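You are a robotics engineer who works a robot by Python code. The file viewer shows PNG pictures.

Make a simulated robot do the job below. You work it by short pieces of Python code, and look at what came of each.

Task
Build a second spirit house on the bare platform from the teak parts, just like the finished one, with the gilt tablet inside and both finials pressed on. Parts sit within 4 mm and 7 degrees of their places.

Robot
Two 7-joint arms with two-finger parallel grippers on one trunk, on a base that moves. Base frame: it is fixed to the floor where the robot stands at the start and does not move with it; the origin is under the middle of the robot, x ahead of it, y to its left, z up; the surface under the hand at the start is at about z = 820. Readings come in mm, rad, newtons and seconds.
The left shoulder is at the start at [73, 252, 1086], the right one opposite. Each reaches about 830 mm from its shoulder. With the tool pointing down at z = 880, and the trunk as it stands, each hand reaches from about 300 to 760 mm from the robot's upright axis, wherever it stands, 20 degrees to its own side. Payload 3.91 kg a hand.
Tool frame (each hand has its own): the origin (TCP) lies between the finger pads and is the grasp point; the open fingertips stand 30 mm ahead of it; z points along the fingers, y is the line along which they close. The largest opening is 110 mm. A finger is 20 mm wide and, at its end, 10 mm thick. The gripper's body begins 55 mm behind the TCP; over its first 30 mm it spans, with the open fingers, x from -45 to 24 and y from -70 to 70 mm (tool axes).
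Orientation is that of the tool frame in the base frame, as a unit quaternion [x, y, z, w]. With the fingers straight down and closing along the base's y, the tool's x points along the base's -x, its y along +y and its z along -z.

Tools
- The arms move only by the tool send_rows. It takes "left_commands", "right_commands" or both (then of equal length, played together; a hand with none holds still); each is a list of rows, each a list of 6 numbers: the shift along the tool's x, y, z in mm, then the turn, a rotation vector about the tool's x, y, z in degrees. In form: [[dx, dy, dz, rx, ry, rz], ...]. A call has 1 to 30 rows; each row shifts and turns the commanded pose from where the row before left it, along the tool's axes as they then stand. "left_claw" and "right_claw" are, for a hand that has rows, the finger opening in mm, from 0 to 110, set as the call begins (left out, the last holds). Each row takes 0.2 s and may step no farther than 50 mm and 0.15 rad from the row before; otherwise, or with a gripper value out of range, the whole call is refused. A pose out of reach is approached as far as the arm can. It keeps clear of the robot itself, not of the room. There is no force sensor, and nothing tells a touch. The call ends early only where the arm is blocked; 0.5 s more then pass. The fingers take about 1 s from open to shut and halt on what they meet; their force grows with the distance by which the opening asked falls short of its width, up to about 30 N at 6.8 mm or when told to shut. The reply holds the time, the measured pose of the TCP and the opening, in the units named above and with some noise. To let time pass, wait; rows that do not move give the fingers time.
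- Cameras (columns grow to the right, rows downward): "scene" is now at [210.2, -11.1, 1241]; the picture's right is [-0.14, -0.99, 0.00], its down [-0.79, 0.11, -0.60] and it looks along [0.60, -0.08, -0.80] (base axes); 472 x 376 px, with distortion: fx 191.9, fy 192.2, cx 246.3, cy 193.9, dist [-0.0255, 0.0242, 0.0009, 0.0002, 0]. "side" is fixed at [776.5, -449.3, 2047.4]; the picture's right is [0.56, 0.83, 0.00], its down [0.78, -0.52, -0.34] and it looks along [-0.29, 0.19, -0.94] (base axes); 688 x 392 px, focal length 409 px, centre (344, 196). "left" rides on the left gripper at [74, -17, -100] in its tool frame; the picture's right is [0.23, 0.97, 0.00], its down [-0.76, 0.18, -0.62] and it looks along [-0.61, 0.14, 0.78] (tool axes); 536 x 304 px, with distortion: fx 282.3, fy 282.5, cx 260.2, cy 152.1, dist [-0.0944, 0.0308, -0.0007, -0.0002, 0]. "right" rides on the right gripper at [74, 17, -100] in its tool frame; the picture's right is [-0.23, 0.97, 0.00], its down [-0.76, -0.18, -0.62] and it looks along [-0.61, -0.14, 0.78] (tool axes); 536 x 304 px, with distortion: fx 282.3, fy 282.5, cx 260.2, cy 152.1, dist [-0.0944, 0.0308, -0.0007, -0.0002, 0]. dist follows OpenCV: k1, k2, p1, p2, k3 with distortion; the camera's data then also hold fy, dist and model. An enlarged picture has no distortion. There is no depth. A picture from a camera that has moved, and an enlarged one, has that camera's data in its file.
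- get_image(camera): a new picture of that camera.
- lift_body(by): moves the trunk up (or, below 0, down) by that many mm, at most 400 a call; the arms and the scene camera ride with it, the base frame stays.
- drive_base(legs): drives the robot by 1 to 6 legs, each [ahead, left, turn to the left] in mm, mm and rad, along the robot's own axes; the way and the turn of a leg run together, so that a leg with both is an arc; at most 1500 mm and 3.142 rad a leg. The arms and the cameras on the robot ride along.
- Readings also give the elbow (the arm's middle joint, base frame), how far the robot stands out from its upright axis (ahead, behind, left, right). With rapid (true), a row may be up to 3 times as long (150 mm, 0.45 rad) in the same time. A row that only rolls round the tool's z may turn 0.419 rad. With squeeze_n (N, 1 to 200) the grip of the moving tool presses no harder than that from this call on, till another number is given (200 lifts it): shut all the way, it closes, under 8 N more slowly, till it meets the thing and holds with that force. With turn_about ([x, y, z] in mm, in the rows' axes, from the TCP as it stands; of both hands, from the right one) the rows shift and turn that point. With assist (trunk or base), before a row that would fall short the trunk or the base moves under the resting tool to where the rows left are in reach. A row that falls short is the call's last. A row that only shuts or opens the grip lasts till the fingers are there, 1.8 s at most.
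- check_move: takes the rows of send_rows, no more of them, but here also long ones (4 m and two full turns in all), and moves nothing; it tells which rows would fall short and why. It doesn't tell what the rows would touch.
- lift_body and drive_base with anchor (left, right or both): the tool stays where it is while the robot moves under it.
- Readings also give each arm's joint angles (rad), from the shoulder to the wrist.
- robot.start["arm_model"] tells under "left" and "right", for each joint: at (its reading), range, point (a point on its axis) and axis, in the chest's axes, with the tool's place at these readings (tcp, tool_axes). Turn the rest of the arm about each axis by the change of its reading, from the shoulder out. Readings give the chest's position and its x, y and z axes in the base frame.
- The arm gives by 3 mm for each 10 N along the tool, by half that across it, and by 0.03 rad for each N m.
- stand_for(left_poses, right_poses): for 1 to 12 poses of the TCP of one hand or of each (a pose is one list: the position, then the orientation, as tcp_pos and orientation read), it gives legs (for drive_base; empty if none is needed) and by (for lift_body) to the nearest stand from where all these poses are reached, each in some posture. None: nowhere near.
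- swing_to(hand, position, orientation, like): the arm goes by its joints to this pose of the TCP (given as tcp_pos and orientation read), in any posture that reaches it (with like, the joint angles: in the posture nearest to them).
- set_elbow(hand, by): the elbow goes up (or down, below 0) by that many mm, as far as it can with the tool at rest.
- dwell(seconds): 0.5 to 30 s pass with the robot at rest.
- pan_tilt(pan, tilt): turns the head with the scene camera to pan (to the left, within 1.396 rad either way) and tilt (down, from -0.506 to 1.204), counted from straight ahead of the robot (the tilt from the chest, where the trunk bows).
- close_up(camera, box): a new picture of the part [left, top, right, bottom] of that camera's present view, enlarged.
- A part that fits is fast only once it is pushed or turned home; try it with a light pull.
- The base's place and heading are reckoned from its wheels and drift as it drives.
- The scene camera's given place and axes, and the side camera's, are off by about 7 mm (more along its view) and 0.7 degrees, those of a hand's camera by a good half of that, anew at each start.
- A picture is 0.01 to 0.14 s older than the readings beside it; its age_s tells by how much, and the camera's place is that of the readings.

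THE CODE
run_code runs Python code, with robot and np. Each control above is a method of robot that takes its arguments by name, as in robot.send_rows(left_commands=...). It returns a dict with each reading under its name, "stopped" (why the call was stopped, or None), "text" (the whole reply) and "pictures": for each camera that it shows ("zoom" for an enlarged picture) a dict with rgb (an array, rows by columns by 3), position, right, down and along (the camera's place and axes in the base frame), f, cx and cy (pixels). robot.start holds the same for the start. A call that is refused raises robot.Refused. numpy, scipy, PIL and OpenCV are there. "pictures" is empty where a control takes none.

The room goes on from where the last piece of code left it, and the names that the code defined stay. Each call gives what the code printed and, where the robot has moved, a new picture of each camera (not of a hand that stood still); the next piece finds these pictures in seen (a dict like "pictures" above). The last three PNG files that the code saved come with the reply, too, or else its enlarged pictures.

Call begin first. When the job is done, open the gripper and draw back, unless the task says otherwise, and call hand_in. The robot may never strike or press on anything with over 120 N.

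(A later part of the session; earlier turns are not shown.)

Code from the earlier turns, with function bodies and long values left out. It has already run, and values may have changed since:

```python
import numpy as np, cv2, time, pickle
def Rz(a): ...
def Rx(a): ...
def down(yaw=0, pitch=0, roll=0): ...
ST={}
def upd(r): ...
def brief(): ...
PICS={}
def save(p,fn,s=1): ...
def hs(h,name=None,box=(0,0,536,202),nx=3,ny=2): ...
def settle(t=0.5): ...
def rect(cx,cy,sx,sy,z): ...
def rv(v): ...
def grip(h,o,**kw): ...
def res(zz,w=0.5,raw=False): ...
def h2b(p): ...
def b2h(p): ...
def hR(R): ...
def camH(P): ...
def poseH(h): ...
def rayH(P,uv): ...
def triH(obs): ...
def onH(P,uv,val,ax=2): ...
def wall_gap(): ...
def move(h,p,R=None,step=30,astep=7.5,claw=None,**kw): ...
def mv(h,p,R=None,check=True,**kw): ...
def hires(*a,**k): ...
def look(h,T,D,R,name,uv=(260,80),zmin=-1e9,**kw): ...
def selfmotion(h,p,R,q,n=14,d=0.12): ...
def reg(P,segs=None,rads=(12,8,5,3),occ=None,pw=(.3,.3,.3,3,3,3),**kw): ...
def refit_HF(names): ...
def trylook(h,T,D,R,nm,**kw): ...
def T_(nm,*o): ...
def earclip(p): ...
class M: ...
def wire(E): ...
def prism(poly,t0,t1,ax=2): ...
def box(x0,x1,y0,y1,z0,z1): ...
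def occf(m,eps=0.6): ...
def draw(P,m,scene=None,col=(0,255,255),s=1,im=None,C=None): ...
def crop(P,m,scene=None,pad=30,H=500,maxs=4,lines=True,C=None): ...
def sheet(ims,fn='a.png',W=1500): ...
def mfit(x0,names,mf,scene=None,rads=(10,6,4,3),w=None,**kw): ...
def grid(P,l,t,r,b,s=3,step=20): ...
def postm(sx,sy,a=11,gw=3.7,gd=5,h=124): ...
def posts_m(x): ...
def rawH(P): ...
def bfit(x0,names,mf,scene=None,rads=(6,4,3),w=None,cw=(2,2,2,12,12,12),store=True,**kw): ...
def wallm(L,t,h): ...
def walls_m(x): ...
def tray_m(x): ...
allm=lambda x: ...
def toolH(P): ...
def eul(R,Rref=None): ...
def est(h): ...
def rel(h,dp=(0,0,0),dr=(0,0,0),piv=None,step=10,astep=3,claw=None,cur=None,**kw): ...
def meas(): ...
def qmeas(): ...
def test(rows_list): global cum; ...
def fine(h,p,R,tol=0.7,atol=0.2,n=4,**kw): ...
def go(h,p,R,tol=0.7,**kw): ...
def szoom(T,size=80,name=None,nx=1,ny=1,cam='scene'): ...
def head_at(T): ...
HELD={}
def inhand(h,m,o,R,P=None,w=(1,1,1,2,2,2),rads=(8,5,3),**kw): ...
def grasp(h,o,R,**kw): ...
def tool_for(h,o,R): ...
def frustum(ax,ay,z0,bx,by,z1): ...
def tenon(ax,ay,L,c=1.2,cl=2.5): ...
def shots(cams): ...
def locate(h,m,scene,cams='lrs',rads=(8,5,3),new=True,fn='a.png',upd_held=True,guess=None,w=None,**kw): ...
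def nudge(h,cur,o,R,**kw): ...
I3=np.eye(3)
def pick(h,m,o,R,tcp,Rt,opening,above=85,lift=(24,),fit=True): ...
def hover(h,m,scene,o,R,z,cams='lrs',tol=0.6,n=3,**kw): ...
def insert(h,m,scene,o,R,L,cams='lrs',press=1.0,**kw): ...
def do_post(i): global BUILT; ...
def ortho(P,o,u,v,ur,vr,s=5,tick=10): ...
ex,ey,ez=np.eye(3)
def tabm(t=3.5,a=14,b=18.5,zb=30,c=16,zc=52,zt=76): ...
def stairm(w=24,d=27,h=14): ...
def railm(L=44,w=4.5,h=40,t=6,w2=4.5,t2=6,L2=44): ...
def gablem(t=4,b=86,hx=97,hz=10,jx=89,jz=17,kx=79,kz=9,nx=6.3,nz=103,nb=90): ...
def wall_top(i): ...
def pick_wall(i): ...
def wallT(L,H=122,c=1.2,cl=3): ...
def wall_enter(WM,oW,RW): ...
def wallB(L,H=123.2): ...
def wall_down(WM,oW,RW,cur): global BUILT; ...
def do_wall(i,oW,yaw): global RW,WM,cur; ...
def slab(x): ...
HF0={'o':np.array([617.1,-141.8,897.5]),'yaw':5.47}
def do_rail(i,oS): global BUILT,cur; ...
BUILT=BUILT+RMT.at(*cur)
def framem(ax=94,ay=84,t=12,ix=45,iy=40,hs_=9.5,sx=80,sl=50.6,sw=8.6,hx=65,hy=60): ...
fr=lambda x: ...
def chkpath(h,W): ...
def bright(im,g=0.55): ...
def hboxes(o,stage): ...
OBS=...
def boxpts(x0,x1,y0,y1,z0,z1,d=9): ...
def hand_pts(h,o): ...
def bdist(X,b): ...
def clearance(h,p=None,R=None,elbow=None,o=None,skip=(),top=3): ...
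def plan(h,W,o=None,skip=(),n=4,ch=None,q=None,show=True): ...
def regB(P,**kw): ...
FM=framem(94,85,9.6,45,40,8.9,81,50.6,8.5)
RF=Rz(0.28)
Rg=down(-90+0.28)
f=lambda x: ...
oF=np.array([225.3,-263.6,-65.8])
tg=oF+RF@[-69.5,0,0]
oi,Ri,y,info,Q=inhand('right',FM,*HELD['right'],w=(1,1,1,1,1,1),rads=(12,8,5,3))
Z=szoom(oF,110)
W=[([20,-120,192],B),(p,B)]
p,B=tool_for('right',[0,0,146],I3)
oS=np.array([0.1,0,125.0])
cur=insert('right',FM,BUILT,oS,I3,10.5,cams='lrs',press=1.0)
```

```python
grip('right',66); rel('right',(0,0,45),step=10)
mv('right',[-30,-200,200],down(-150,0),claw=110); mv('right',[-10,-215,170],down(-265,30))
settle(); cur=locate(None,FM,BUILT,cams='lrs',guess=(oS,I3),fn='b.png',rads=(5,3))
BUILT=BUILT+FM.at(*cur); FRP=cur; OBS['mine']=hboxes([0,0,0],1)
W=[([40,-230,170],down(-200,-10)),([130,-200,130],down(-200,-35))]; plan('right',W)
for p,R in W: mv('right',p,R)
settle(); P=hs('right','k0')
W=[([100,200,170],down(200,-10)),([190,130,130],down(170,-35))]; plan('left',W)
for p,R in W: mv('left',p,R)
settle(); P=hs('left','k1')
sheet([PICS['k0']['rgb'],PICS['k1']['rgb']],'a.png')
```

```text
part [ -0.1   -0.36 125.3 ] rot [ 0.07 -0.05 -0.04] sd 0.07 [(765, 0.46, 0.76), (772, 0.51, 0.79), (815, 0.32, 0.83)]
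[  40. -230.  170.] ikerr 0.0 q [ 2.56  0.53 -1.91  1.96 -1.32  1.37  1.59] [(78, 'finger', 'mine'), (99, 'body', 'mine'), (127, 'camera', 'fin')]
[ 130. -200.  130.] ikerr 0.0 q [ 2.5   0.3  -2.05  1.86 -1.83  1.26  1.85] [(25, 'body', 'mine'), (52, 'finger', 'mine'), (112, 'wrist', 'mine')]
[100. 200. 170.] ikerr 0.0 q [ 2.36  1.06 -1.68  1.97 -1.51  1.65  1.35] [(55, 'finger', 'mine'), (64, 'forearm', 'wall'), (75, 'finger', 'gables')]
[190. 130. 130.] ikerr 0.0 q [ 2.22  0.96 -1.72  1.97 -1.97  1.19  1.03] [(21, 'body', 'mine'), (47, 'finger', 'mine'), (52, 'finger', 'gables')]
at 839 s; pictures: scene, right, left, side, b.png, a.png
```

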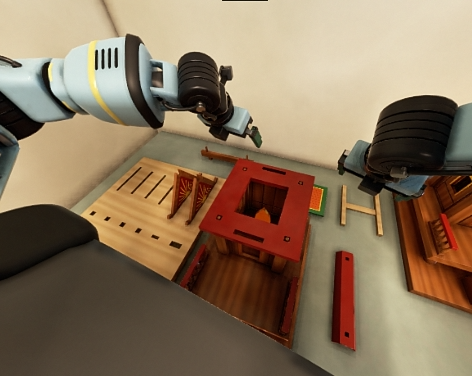

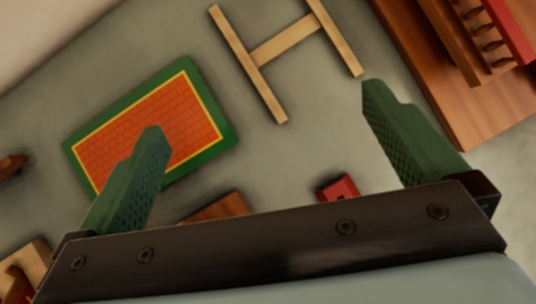

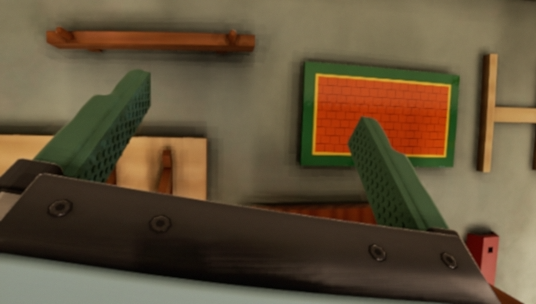

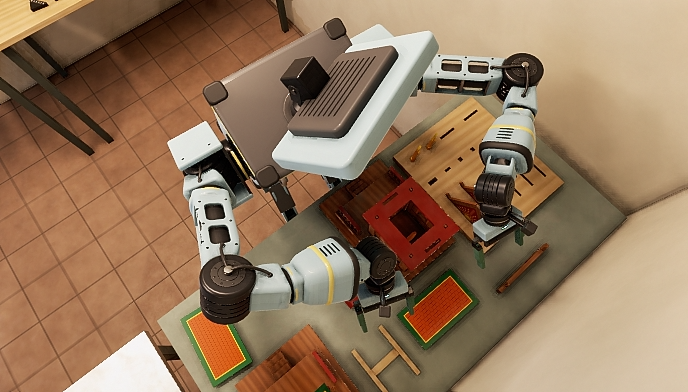

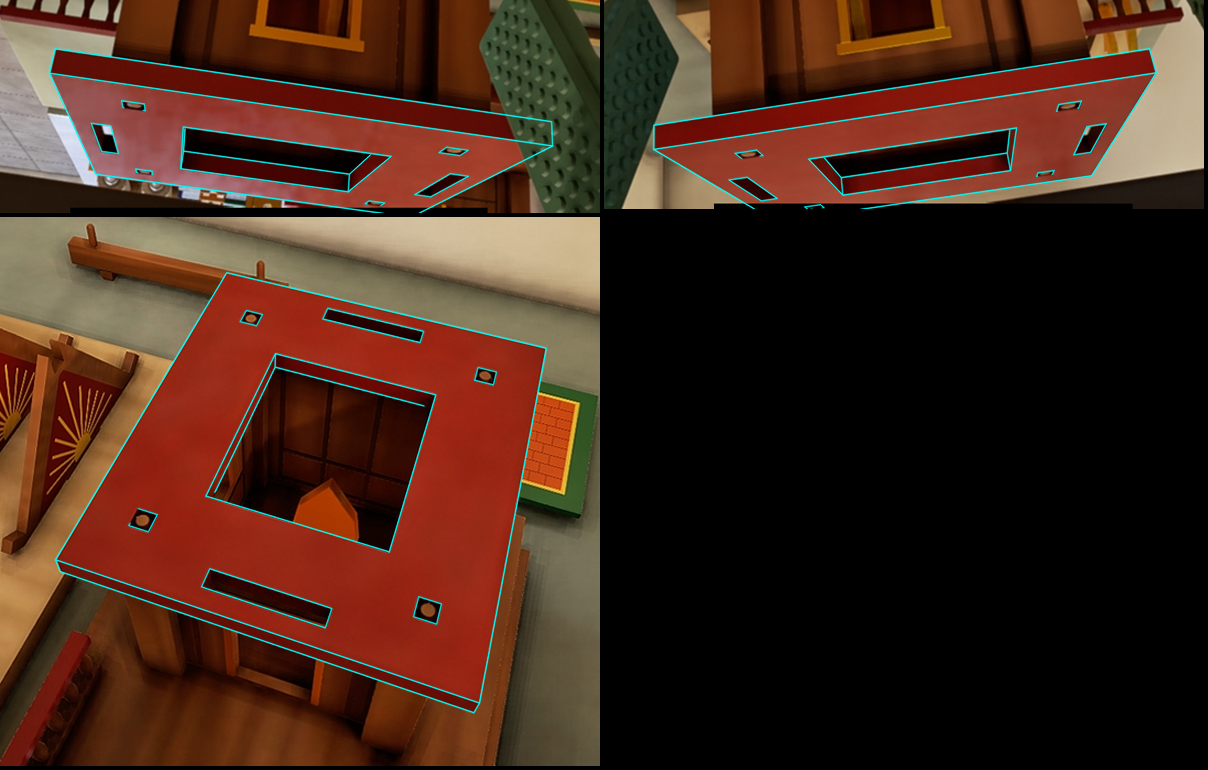

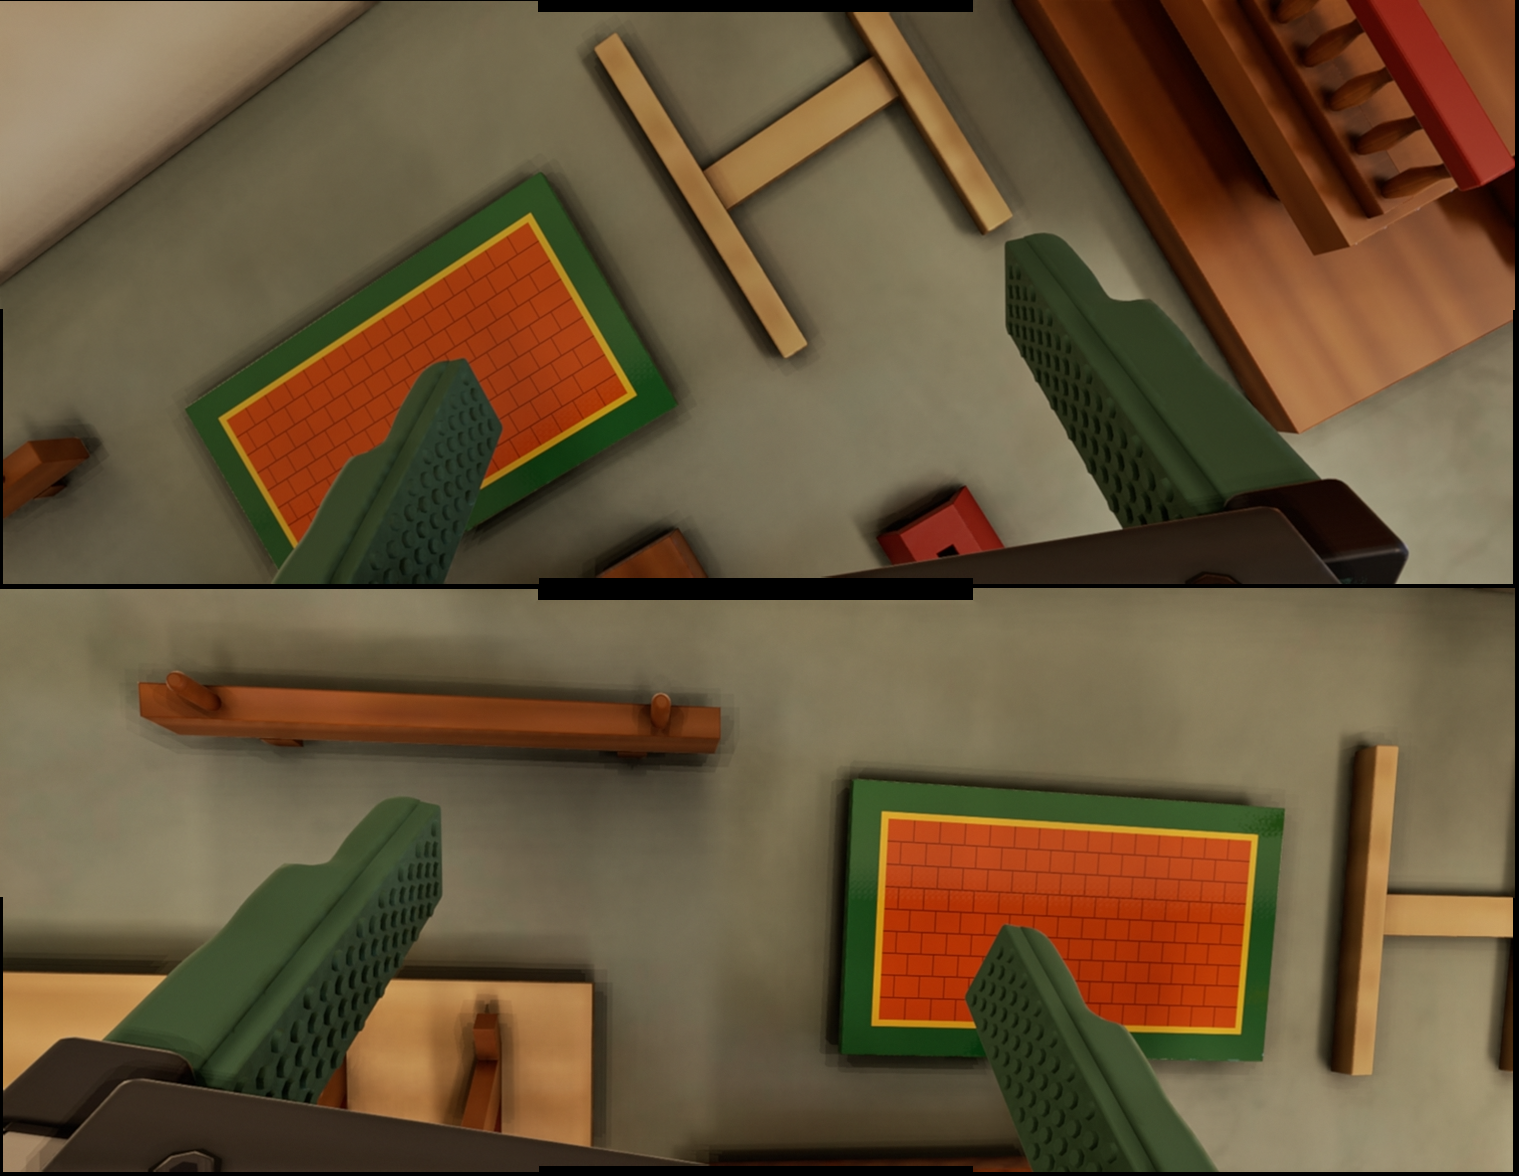

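```python
def roofm(a=60,b=105,t=5): return wire(box(-a,a,-b,b,-t,0).E[4:8])+wire(rect(0,0,2*a-24,2*b-24,0.2)[:0])+box(-a+.3,a-.3,-b+.3,b-.3,-t,-.3).ghost()
fr=lambda x:roofm(x[4],x[5]).at(x[:3],Rz(x[3]))
xr1,info,sd=mfit([215.08,-52.8,-63.7,-1.03,60,104.7],['k0','k1'],fr,rads=(8,5,3),usegreen=False); print(xr1,info)
xr1b,info,sd=mfit(xr1,['k0','k1','f1','f2','f3'],fr,rads=(5,3),usegreen=False); print(xr1b,info)
print(onH('k1',(720,120),-54),onH('k1',(720,150),-54),onH('k1',(140,96),-54),onH('k1',(141,128),-54), onH('k0',(606,42),-66),onH('k0',(796,350),-66),onH('k0',(1000,223),-66))
oP=np.array([xr1b[0],xr1b[1],xr1b[2]]); RP=Rz(xr1b[3]); OP=56; TH=12
def squeeze_pose(h,oP,RP,gap):
    s=1 if h=='left' else -1
    R=RP@Rx(-s*TH)@down(180); c=oP+RP@[0,s*(105+gap),-5]
    return c-R@np.array([0,-s*OP/2,27.5]),R
OBS['beam']=[np.array([285,315,125,340,-74,-30.])]; OBS['stand']=[np.array([150,302,-320,-205,-74,-65.])]
for h in('left','right'):
    p,R=squeeze_pose(h,oP,RP,6); W=[(p+[0,0,190],R),(p,R),(p+[0,0,225],R),(p+[-215,50,225],R),(p+[-215,50,204],R)]
    print(h); plan(h,W,o=OP,skip=(('finger','table'),)); print(chkpath(h,W)[:300])
save(draw('k1',fr(xr1b)),'a.png')
```

```text
[214.33 -53.8  -64.74  -1.12  60.44 105.09] [(105, 0.96, 0.55), (113, 0.21, 0.96)]
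[214.76 -52.99 -63.33  -1.01  59.96 104.63] [(93, 2.06, 0.2), (110, 0.31, 0.87), (116, 0.21, 0.97), (54, 0.27, 1.0), (96, 0.2, 0.99)]
[299.7  110.06 -54.  ] [287.78 109.91 -54.  ] [296.12 326.36 -54.  ] [284.58 326.55 -54.  ] [ 302.65 -213.53  -66.  ] [ 144.92 -214.76  -66.  ] [ 145.43 -314.21  -66.  ]
left
[216.34  36.33 154.39] ikerr 0.0 q [ 2.14  0.51 -1.54  1.25 -1.35  1.54  0.83] [(45, 'body', 'mine'), (71, 'camera', 'wall'), (79, 'finger', 'mine')]
[216.34  36.33 -35.61] ikerr 0.0 q [ 1.85  0.5  -1.65  1.22 -1.5   1.24  0.77] [(14, 'forearm', 'mine'), (54, 'body', 'beam'), (57, 'forearm', 'gables')]
[216.34  36.33 189.39] ikerr 0.0 q [ 2.19  0.5  -1.52  1.21 -1.32  1.6   0.82] [(44, 'forearm', 'mine'), (71, 'camera', 'wall'), (74, 'body', 'mine')]
[  1.34  86.33 189.39] ikerr 0.0 q [ 2.26  0.97 -1.47  2.18 -1.22  1.54  1.33] [(19, 'finger', 'mine'), (103, 'body', 'mine'), (124, 'camera', 'wall')]
[  1.34  86.33 168.39] ikerr 0.0 q [ 2.22  0.98 -1.49  2.21 -1.27  1.5   1.33] [(9, 'finger', 'mine'), (88, 'body', 'mine'), (111, 'finger', 'gables')]
every row is in reach
right
[ 213.19 -142.3   154.39] ikerr 0.0 q [ 2.2   0.07 -1.69  0.85 -1.19  1.48  0.69] [(37, 'body', 'mine'), (73, 'finger', 'mine'), (75, 'camera', 'wall')]
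[ 213.19 -142.3   -35.61] ikerr 0.0 q [ 1.91  0.04 -1.8   0.81 -1.31  1.21  0.64] [(23, 'finger', 'stand'), (68, 'body', 'stand'), (73, 'body', 'mine')]
[ 213.19 -142.3   189.39] ikerr 0.0 q [ 2.25  0.04 -1.67  0.79 -1.17  1.55  0.67] [(58, 'finger', 'stand'), (73, 'body', 'mine'), (75, 'camera', 'wall')]
[ -1.81 -92.3  189.39] ikerr 0.0 q [ 2.4   0.32 -1.64  1.85 -1.17  1.31  1.42] [(30, 'finger', 'mine'), (110, 'body', 'mine'), (129, 'camera', 'wall')]
[ -1.81 -92.3  168.39] ikerr 0.0 q [ 2.37  0.32 -1.67  1.87 -1.21  1.28  1.44] [(9, 'finger', 'mine'), (89, 'body', 'mine'), (118, 'camera', 'mine')]
every row is in reach
at 839 s; pictures: scene, side, a.png
```

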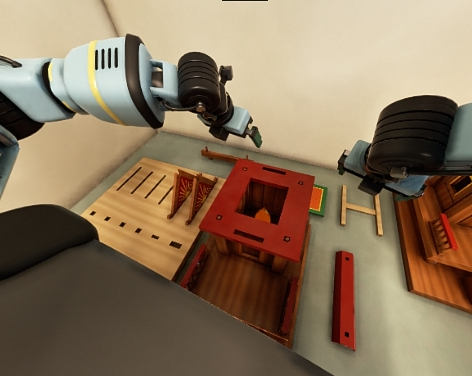

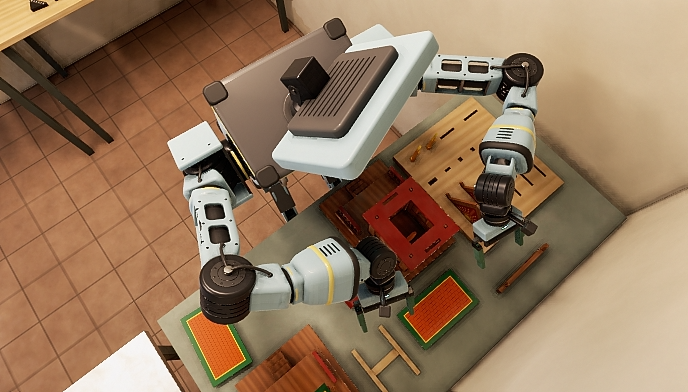

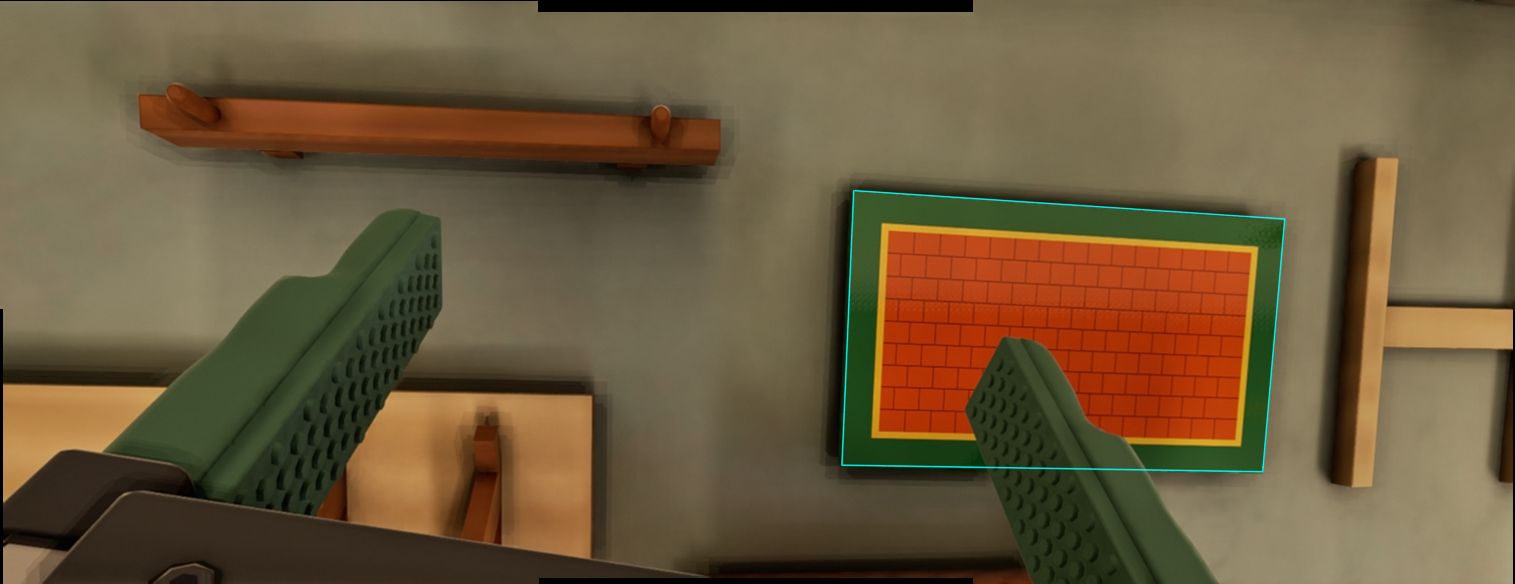

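```python
fr2=lambda x:roofm(105,60).at(x[:3],Rz(x[3]))
xr2,info,sd=mfit([-118,-591,-63.7,-6.3],['q0'],fr2,rads=(14,8,5,3),usegreen=False,w=[.05,.05,5,.05]); print(xr2,info)
head_at([257,-440,190]); Z=szoom([257,-445,195],110,nx=2,ny=2,name='fr_s'); 
sl=np.radians(54.7); up=np.array([0,-np.cos(sl),np.sin(sl)]); nrm=np.array([0,np.sin(sl),np.cos(sl)])
oFin=np.array([257,-488.5,0]); cL=oFin+[0,79.2,142.2]+up*60+nrm*5
R2=Rz(xr2[3])
sheet([ortho('f1',oP,RP@ey,RP@-ex,(-110,110),(-65,65),s=3.3,tick=50),ortho('f3',oP,RP@ey,RP@-ex,(-110,110),(-65,65),s=3.3,tick=50),ortho('q0',xr2[:3],R2@ex,R2@ey,(-110,110),(-65,65),s=3.3,tick=50),ortho('fr_s',cL,-ex,up,(-110,110),(-65,65),s=3.3,tick=50),Z['rgb']])
```

```text
[-118.3  -591.9   -64.38   -6.24] [(88, 0.12, 1.0)]
at 840 s; pictures: scene, side, a.png
```

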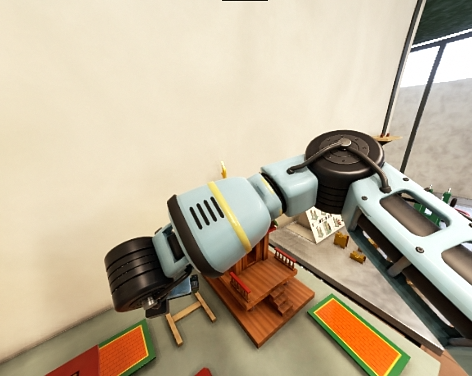

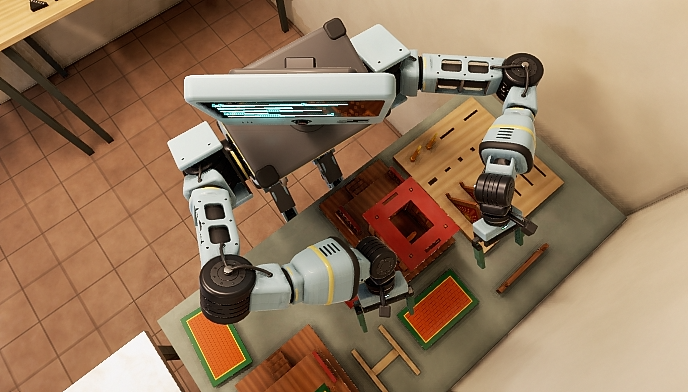

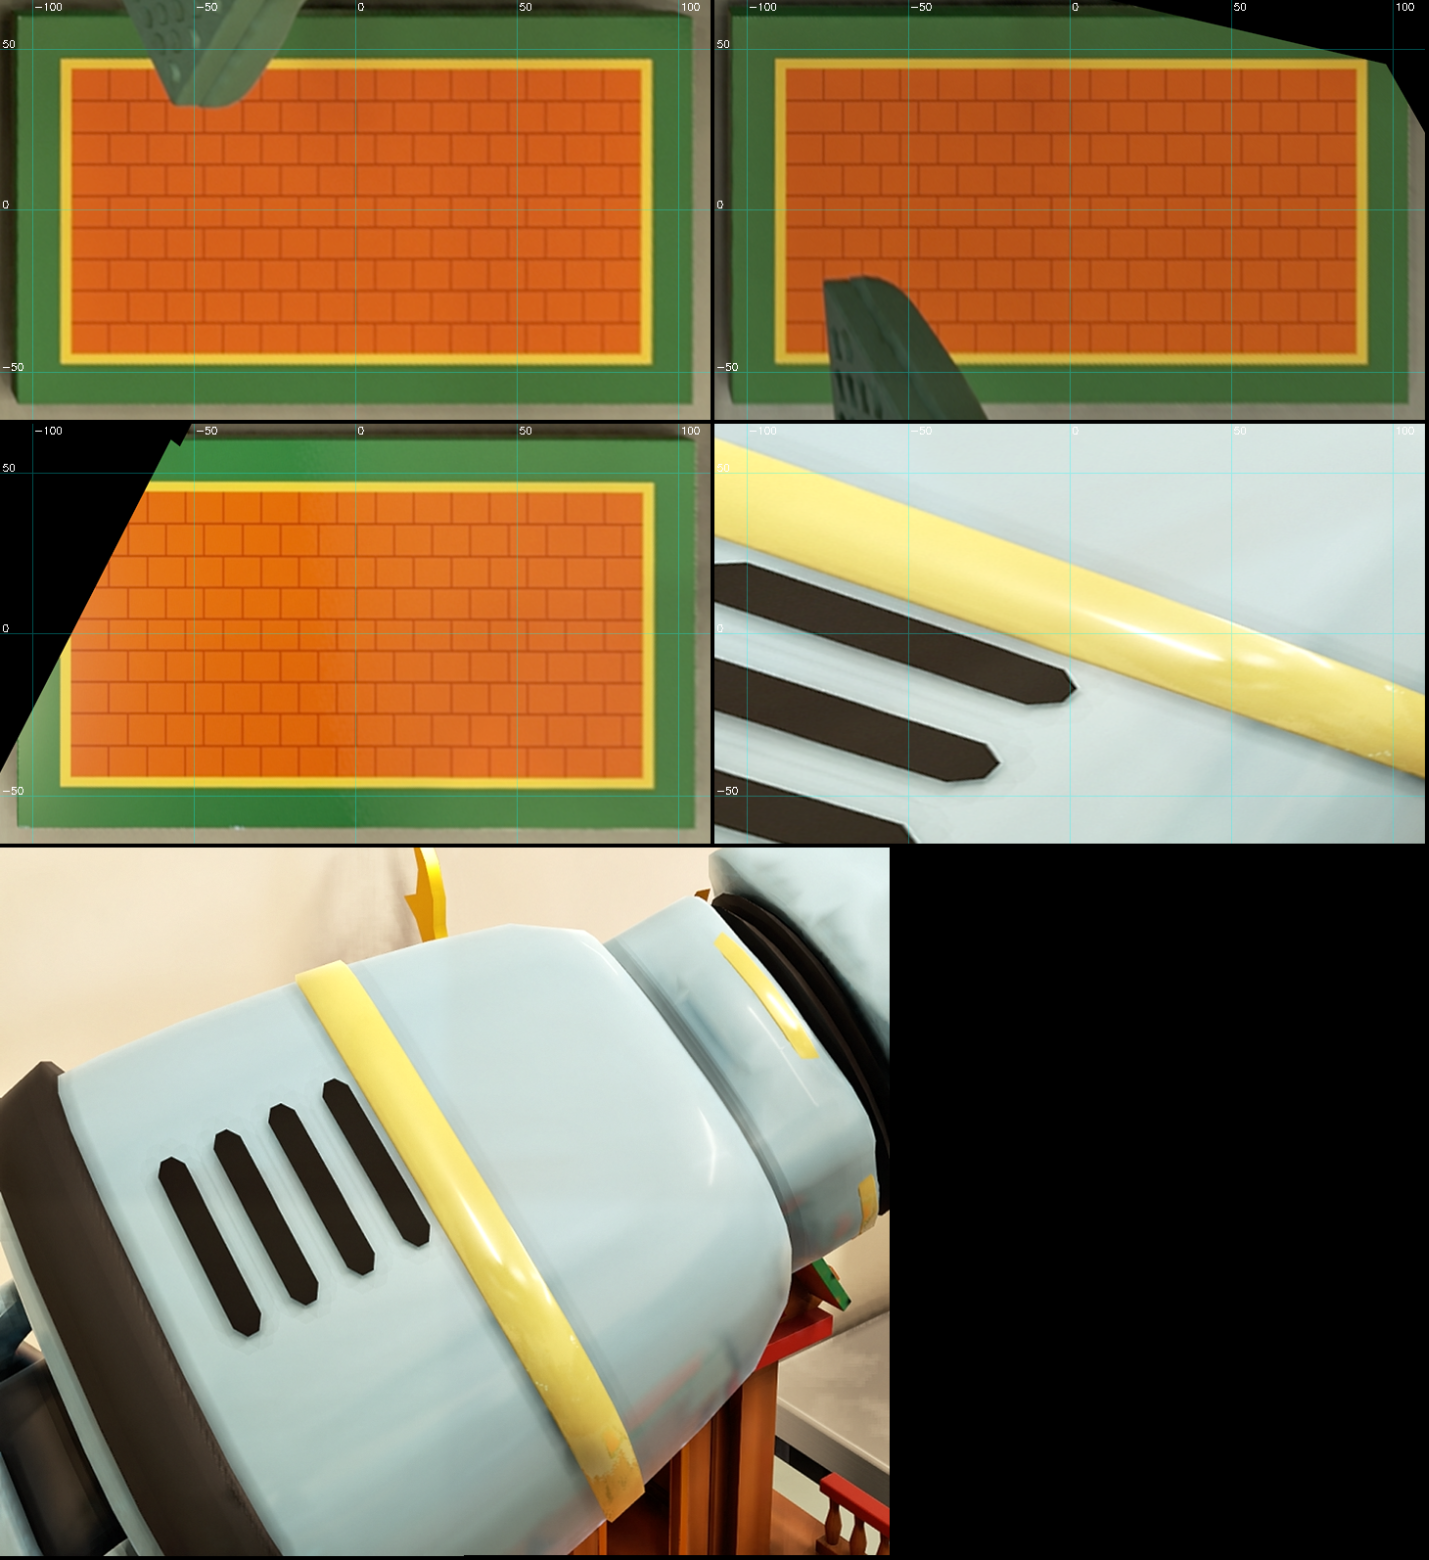

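```python
PICS['house_s1']['cam']='scene'; PICS['house_s1']['HF']=HF0
sheet([ortho(n,cL,-ex,up,(-110,110),(-65,65),s=4,tick=100) for n in('fh1','house_s1')],W=900)
```

```text
at 840 s; pictures: a.png
```

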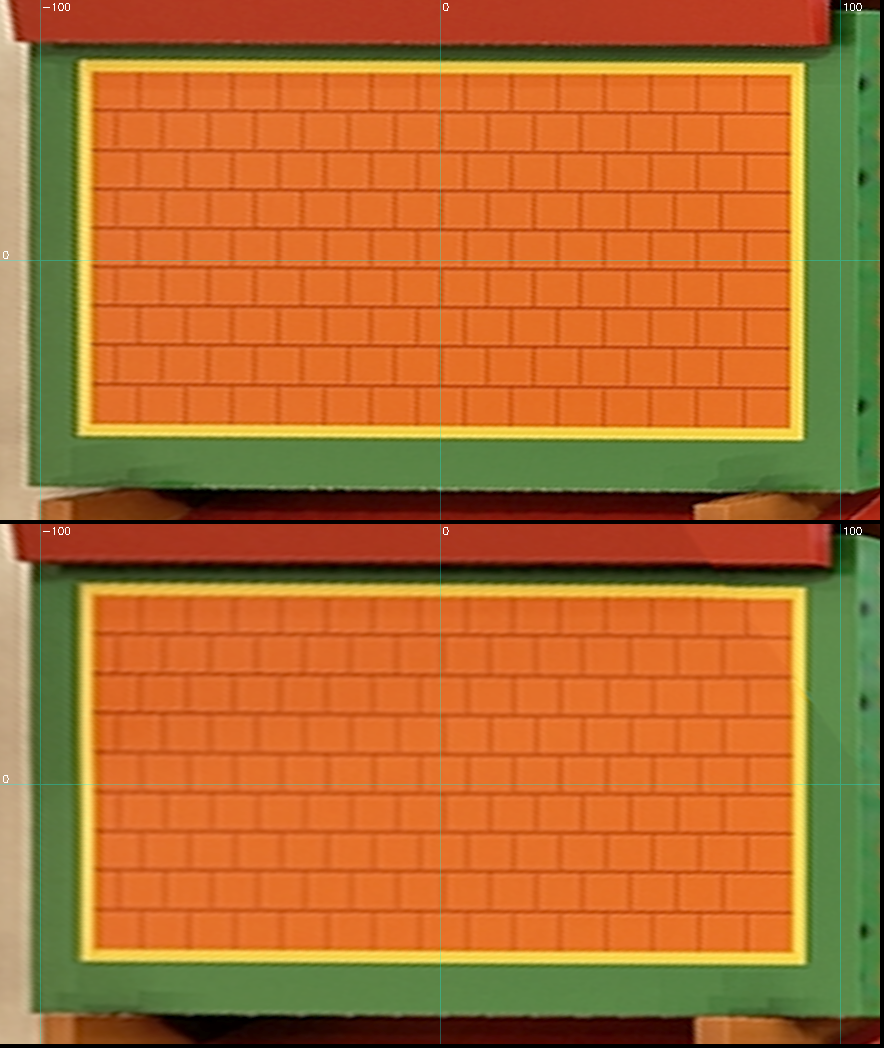

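```python
head_at([200,-50,0])
oP=np.array([214.6,-53.3,-64.0]); RP=Rz(-1.05)
SQ={h:squeeze_pose(h,oP,RP,7) for h in('left','right')}
for h in('left','right'):
    p,R=SQ[h]
    mv(h,p+[0,(40 if h=='left' else -30),200],R,claw=OP); go(h,p+[0,0,120],R)
for h in('left','right'):
    p,R=SQ[h]
    for dz in(80,50,25,10):
        mv(h,p+[0,0,dz],R,step=12); c=clearance(h,skip=('table',)); print(h,dz,c)
        if c[0][0]<25 and c[0][1]=='forearm':
            upd(robot.set_elbow(hand=h,by=40)); print('elbow raised',clearance(h,skip=('table',)))
        assert clearance(h,skip=('table',))[0][0]>12
    print(fine(h,p+[0,0,10],R))
shots('lr')
fr=lambda x:roofm().at(oP+x[:3],Rz(x[3])@RP)
for n in 'lr': print(mfit(np.zeros(4),[n],fr,rads=(12,8,4),usegreen=False,w=[1,1,1,3])[:2])
sheet([draw(n,fr(np.zeros(4))) for n in 'lr'])
```

```text
left 80 [(59, 'forearm', 'mine'), (71, 'camera', 'wall'), (75, 'body', 'mine')]
left 50 [(41, 'forearm', 'mine'), (71, 'camera', 'wall'), (73, 'body', 'gables')]
left 25 [(28, 'forearm', 'mine'), (69, 'body', 'gables'), (70, 'camera', 'wall')]
left 10 [(19, 'forearm', 'mine'), (61, 'body', 'beam'), (65, 'body', 'gables')]
elbow raised [(25, 'forearm', 'mine'), (61, 'body', 'beam'), (65, 'body', 'gables')]
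(array([-0.02,  0.27,  1.19]), array([ 0.05, -0.07,  0.04]))
right 80 [(71, 'body', 'mine'), (76, 'finger', 'stand'), (77, 'camera', 'wall')]
right 50 [(53, 'finger', 'stand'), (71, 'body', 'mine'), (78, 'camera', 'wall')]
right 25 [(34, 'finger', 'stand'), (72, 'camera', 'wall'), (77, 'body', 'mine')]
right 10 [(28, 'finger', 'stand'), (75, 'body', 'mine'), (76, 'camera', 'wall')]
(array([ 0.79, -0.82,  0.13]), array([ 0.14, -0.15, -0.43]))
(array([0.61, 0.72, 0.73, 0.11]), [(93, 0.18, 0.83)])
(array([0.82, 0.24, 0.19, 0.03]), [(98, 0.38, 0.54)])
at 868 s; pictures: scene, right, left, side, a.png
```

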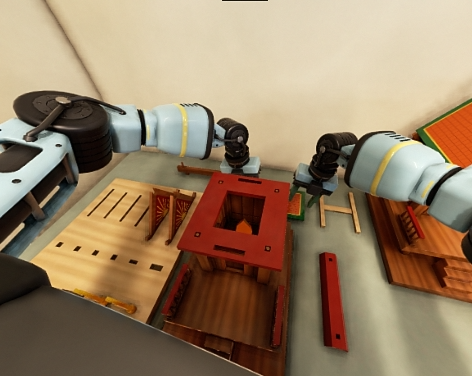

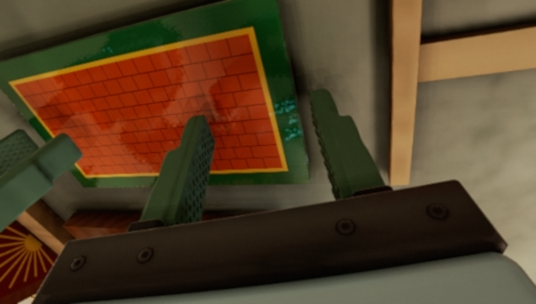

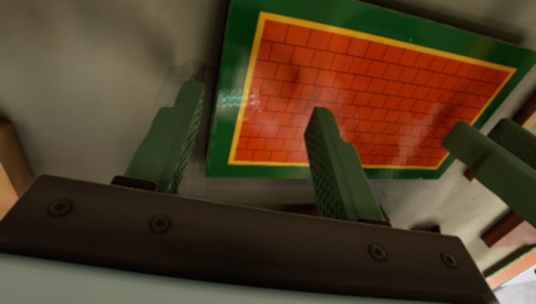

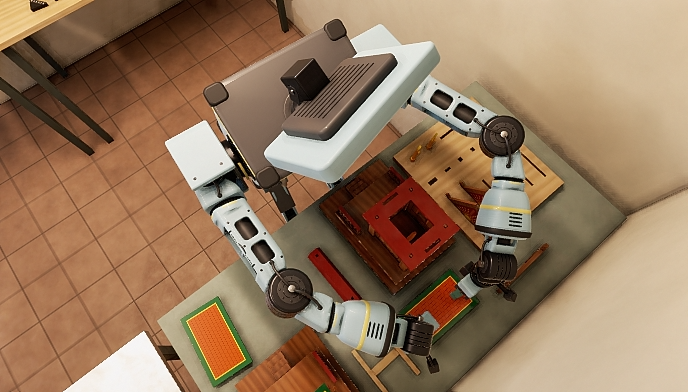

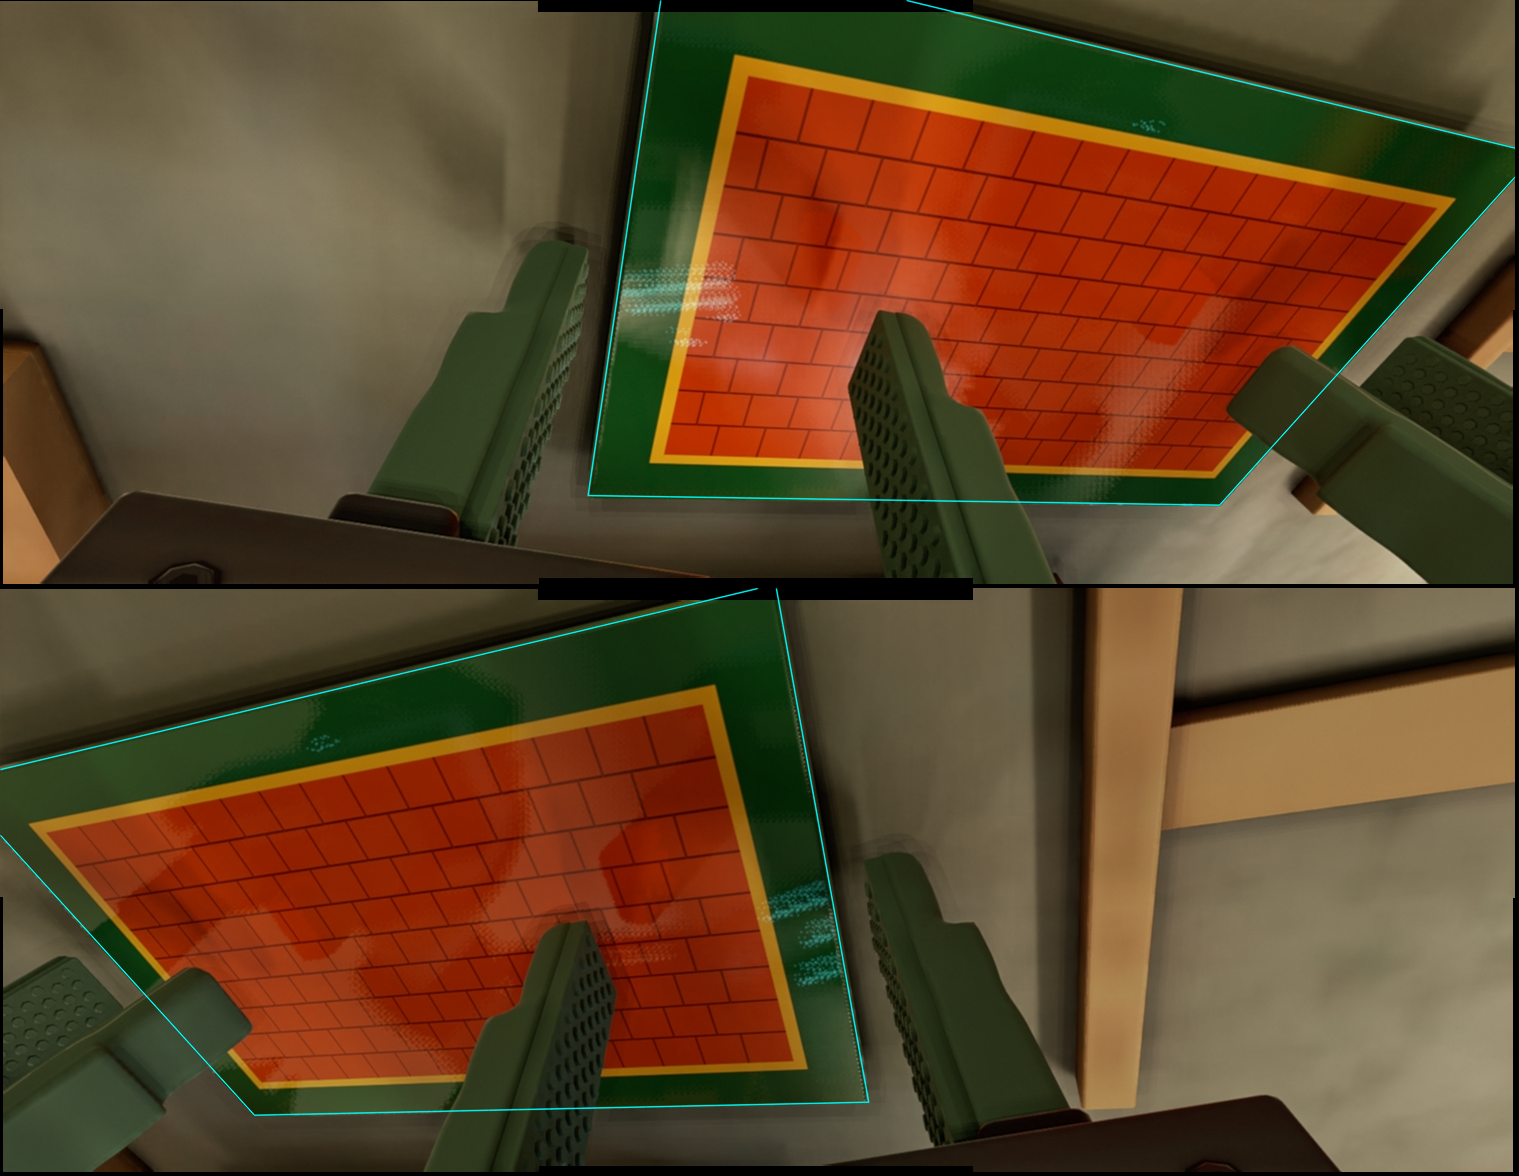

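```python
def roofm2(x=(91.4,47.1,88.2,43.9,0.2)):
    return wire(rect(0,0,210,120,0))+wire(rect(0,0,2*x[0],2*x[1],x[4])+rect(0,0,2*x[2],2*x[3],x[4]))+box(-104.7,104.7,-59.7,59.7,-5,-.3).ghost()
f=lambda x:roofm2(np.r_[x[4:8],0.2]).at(oP+x[:3],Rz(x[3]+90)@RP)
xx,info,cc,sd=bfit([0,0,0,0,91.4,47.1,88.2,43.9],['l','r','k0','k1'],f,rads=(6,3),usegreen=False,store=False); print(xx,info)
RFM=roofm2(np.r_[xx[4:8],0.2]); RPn=Rz(90)@RP
def panel_seen(h,o,R,w=(.5,.5,.5,1,1,1),rads=(10,6,3),m=None):
    """panel pose in the same (reading) frame as the hand's pose, from its own camera"""
    P=hs(h,h[0]); m=m or RFM
    y,info,sd=mfit(np.zeros(6),[P],lambda y:m.at(o+y[:3],rv(y[3:])@R),rads=rads,usegreen=False,w=w)
    return o+y[:3],rv(y[3:])@R,toolH(P),info
def pad_err(h,o,R):
    s=1 if h=='left' else -1
    oo,RR,(a,B),info=panel_seen(h,o,R)
    pad=a+B@[0,-s*ST[h+'_opening']/2,27.5]; l=RR.T@(pad-oo)   # local: x long, y across
    print(h,'gap',round(s*l[0]-105,2),'across',round(l[1],2),'z',round(l[2]+5,2),'open',ST[h+'_opening'],'panel',oo,eul(RR,R),info)
    return s*l[0]-105,l[1],l[2]+5,oo,RR
def rel2(dl,dr,step=10,**kw):
    n=max(1,int(np.ceil(max(np.linalg.norm(dl),np.linalg.norm(dr))/step))); a={}
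    for h,d in(('left',dl),('right',dr)):
        B=est(h)[1]; a[h+'_commands']=[[float(v) for v in B.T@np.array(d,float)/n]+[0,0,0]]*n
    r=upd(robot.send_rows(**a,**kw))
    if r['stopped']: raise RuntimeError(r['stopped'])
    return r
for it in range(2):
    D={}
    for h in('left','right'):
        s=1 if h=='left' else -1; g,ac,z,_,_=pad_err(h,oP,RPn); D[h]=RPn@np.array([-s*(g-2.5),-ac,-z+0.2])
    rel2(D['left'],D['right'],step=3)
E={h:pad_err(h,oP,RPn) for h in('left','right')}
sheet([PICS[n]['rgb'] for n in 'lr'])
```

```text
[-0.03 -0.31  0.97  0.06 91.74 47.   88.51 44.05] [(306, 0.17, 0.94), (304, 0.17, 0.93), (311, 0.17, 0.9), (326, 0.14, 0.97)]
left gap 7.06 across -0.14 z 10.03 open 55.9 panel [214.53 -53.38 -63.34] [0.23 0.04 0.06] [(306, 0.16, 0.93)]
right gap 7.83 across -0.56 z 9.67 open 55.5 panel [214.6  -52.96 -63.69] [-0.07  0.2   0.08] [(303, 0.16, 0.93)]
left gap 2.13 across -1.31 z -0.29 open 55.9 panel [214.02 -53.51 -63.56] [ 0.15  0.03 -0.03] [(305, 0.18, 0.97)]
right gap 2.51 across 0.23 z -0.25 open 55.5 panel [213.91 -53.42 -63.77] [-0.1   0.13  0.  ] [(302, 0.19, 0.89)]
left gap 2.5 across 0.86 z -0.35 open 55.9 panel [214.06 -52.48 -63.16] [ 0.11  0.01 -0.03] [(300, 0.16, 0.97)]
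right gap 2.67 across 0.41 z 0.16 open 55.5 panel [214.53 -53.13 -63.78] [-0.08  0.12  0.09] [(303, 0.19, 0.89)]
at 869 s; pictures: scene, right, left, side, a.png
```

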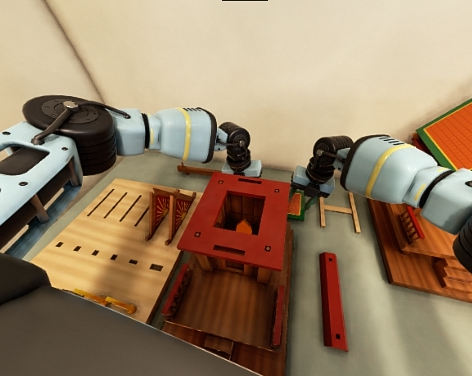

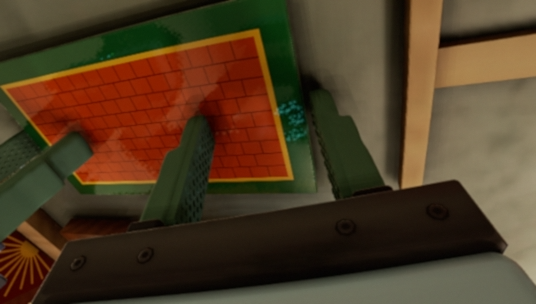

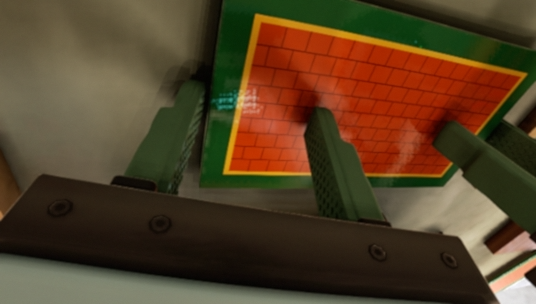

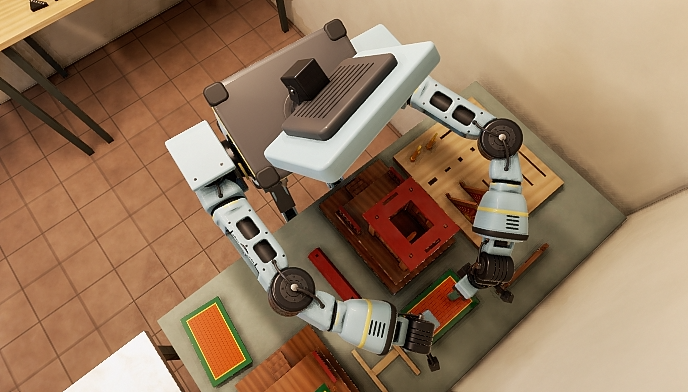

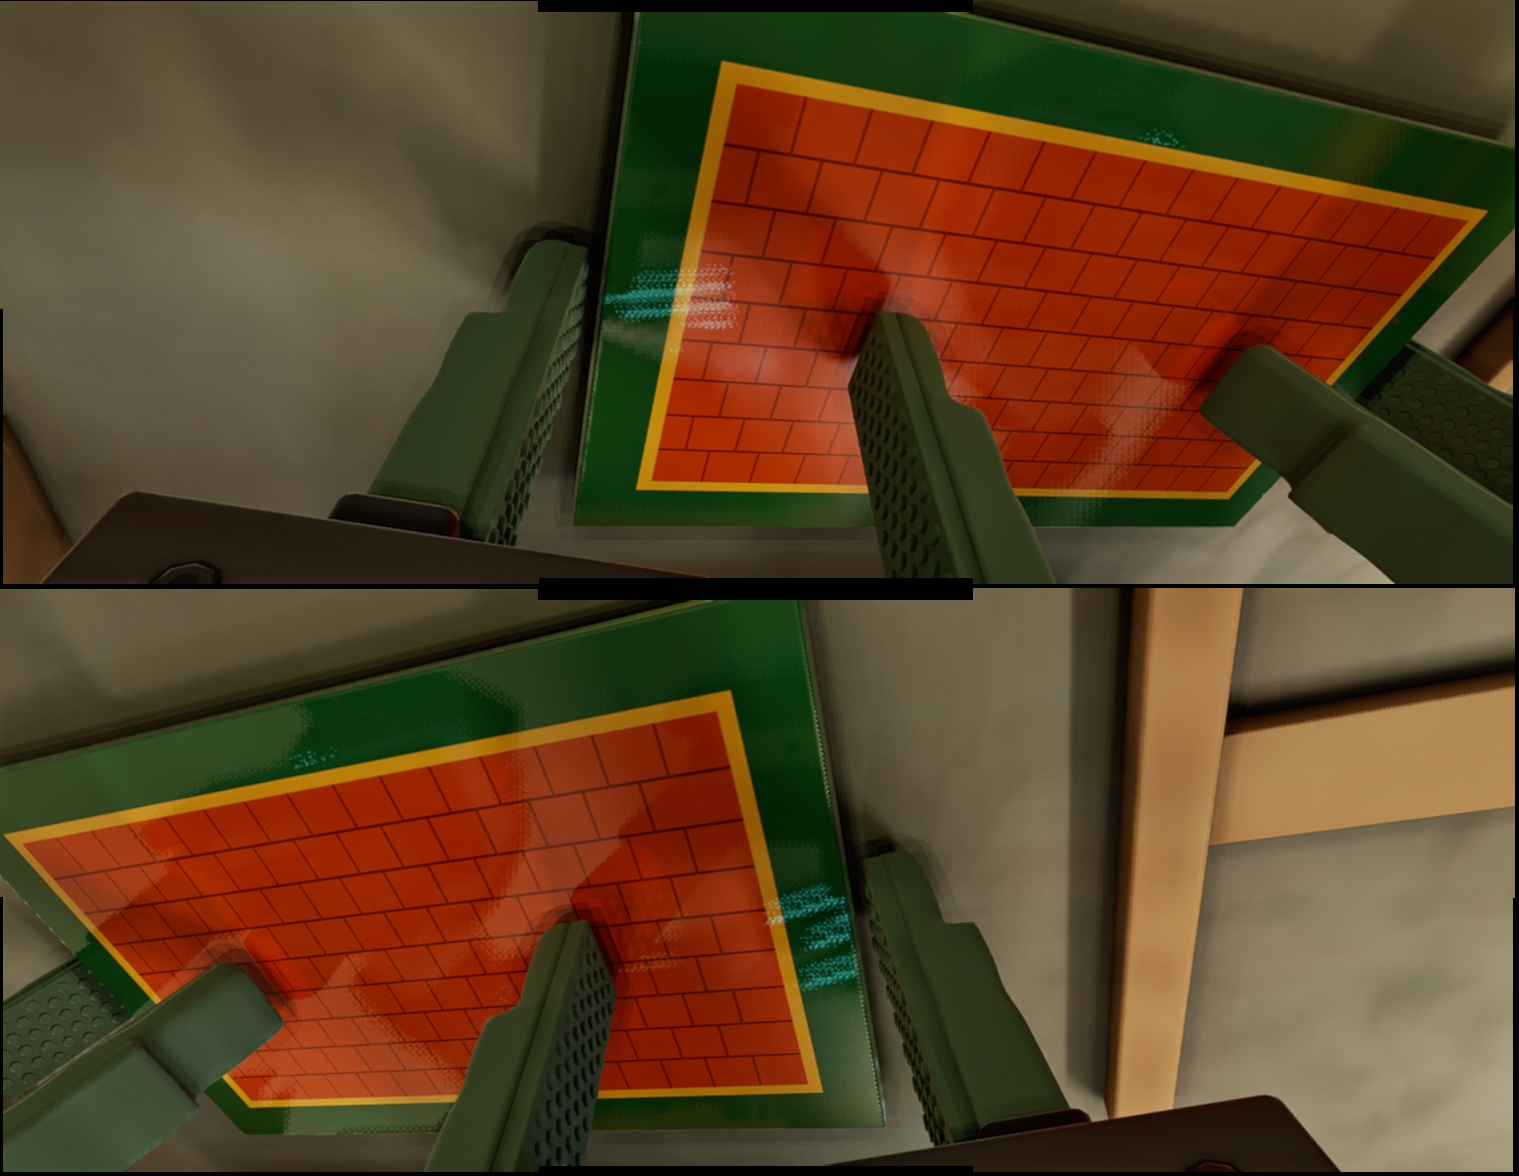

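```python
import inspect
brief()
print(oP, RPn, OP)
print(list(OBS.keys()))
shots('lrs')
```

```text
left [828.7 -87.4 861.6] z [ 0.02 -0.21 -0.98] y [ 0.07 -0.98  0.21] open 55.9 q [ 2.05  0.45 -1.99  1.23 -1.23  1.05  0.74] elb [592.5, 124.6, 1152.5]
right [ 842.9 -259.6  861. ] z [-0.01  0.21 -0.98] y [ 0.07 -0.97 -0.21] open 55.5 q [ 1.93  0.04 -1.82  0.83 -1.29  1.19  0.65] elb [609.6, -486.5, 1118.6]
base [222.7, -248.0, -0.002] chest [261.3, -248.4, 1161.4] [0.9052, -0.0026, -0.4249] trunk [-415.0, 99.0]
[214.6 -53.3 -64. ] [[ 0.02 -1.    0.  ]
 [ 1.    0.02  0.  ]
 [ 0.    0.    1.  ]] 56
['fin', 'mine', 'table', 'wall', 'tray', 'gables', 'finials', 'beam', 'stand']
at 869 s; pictures: 4090_zoom.png, 4091_zoom.png, 4092_zoom.png
```

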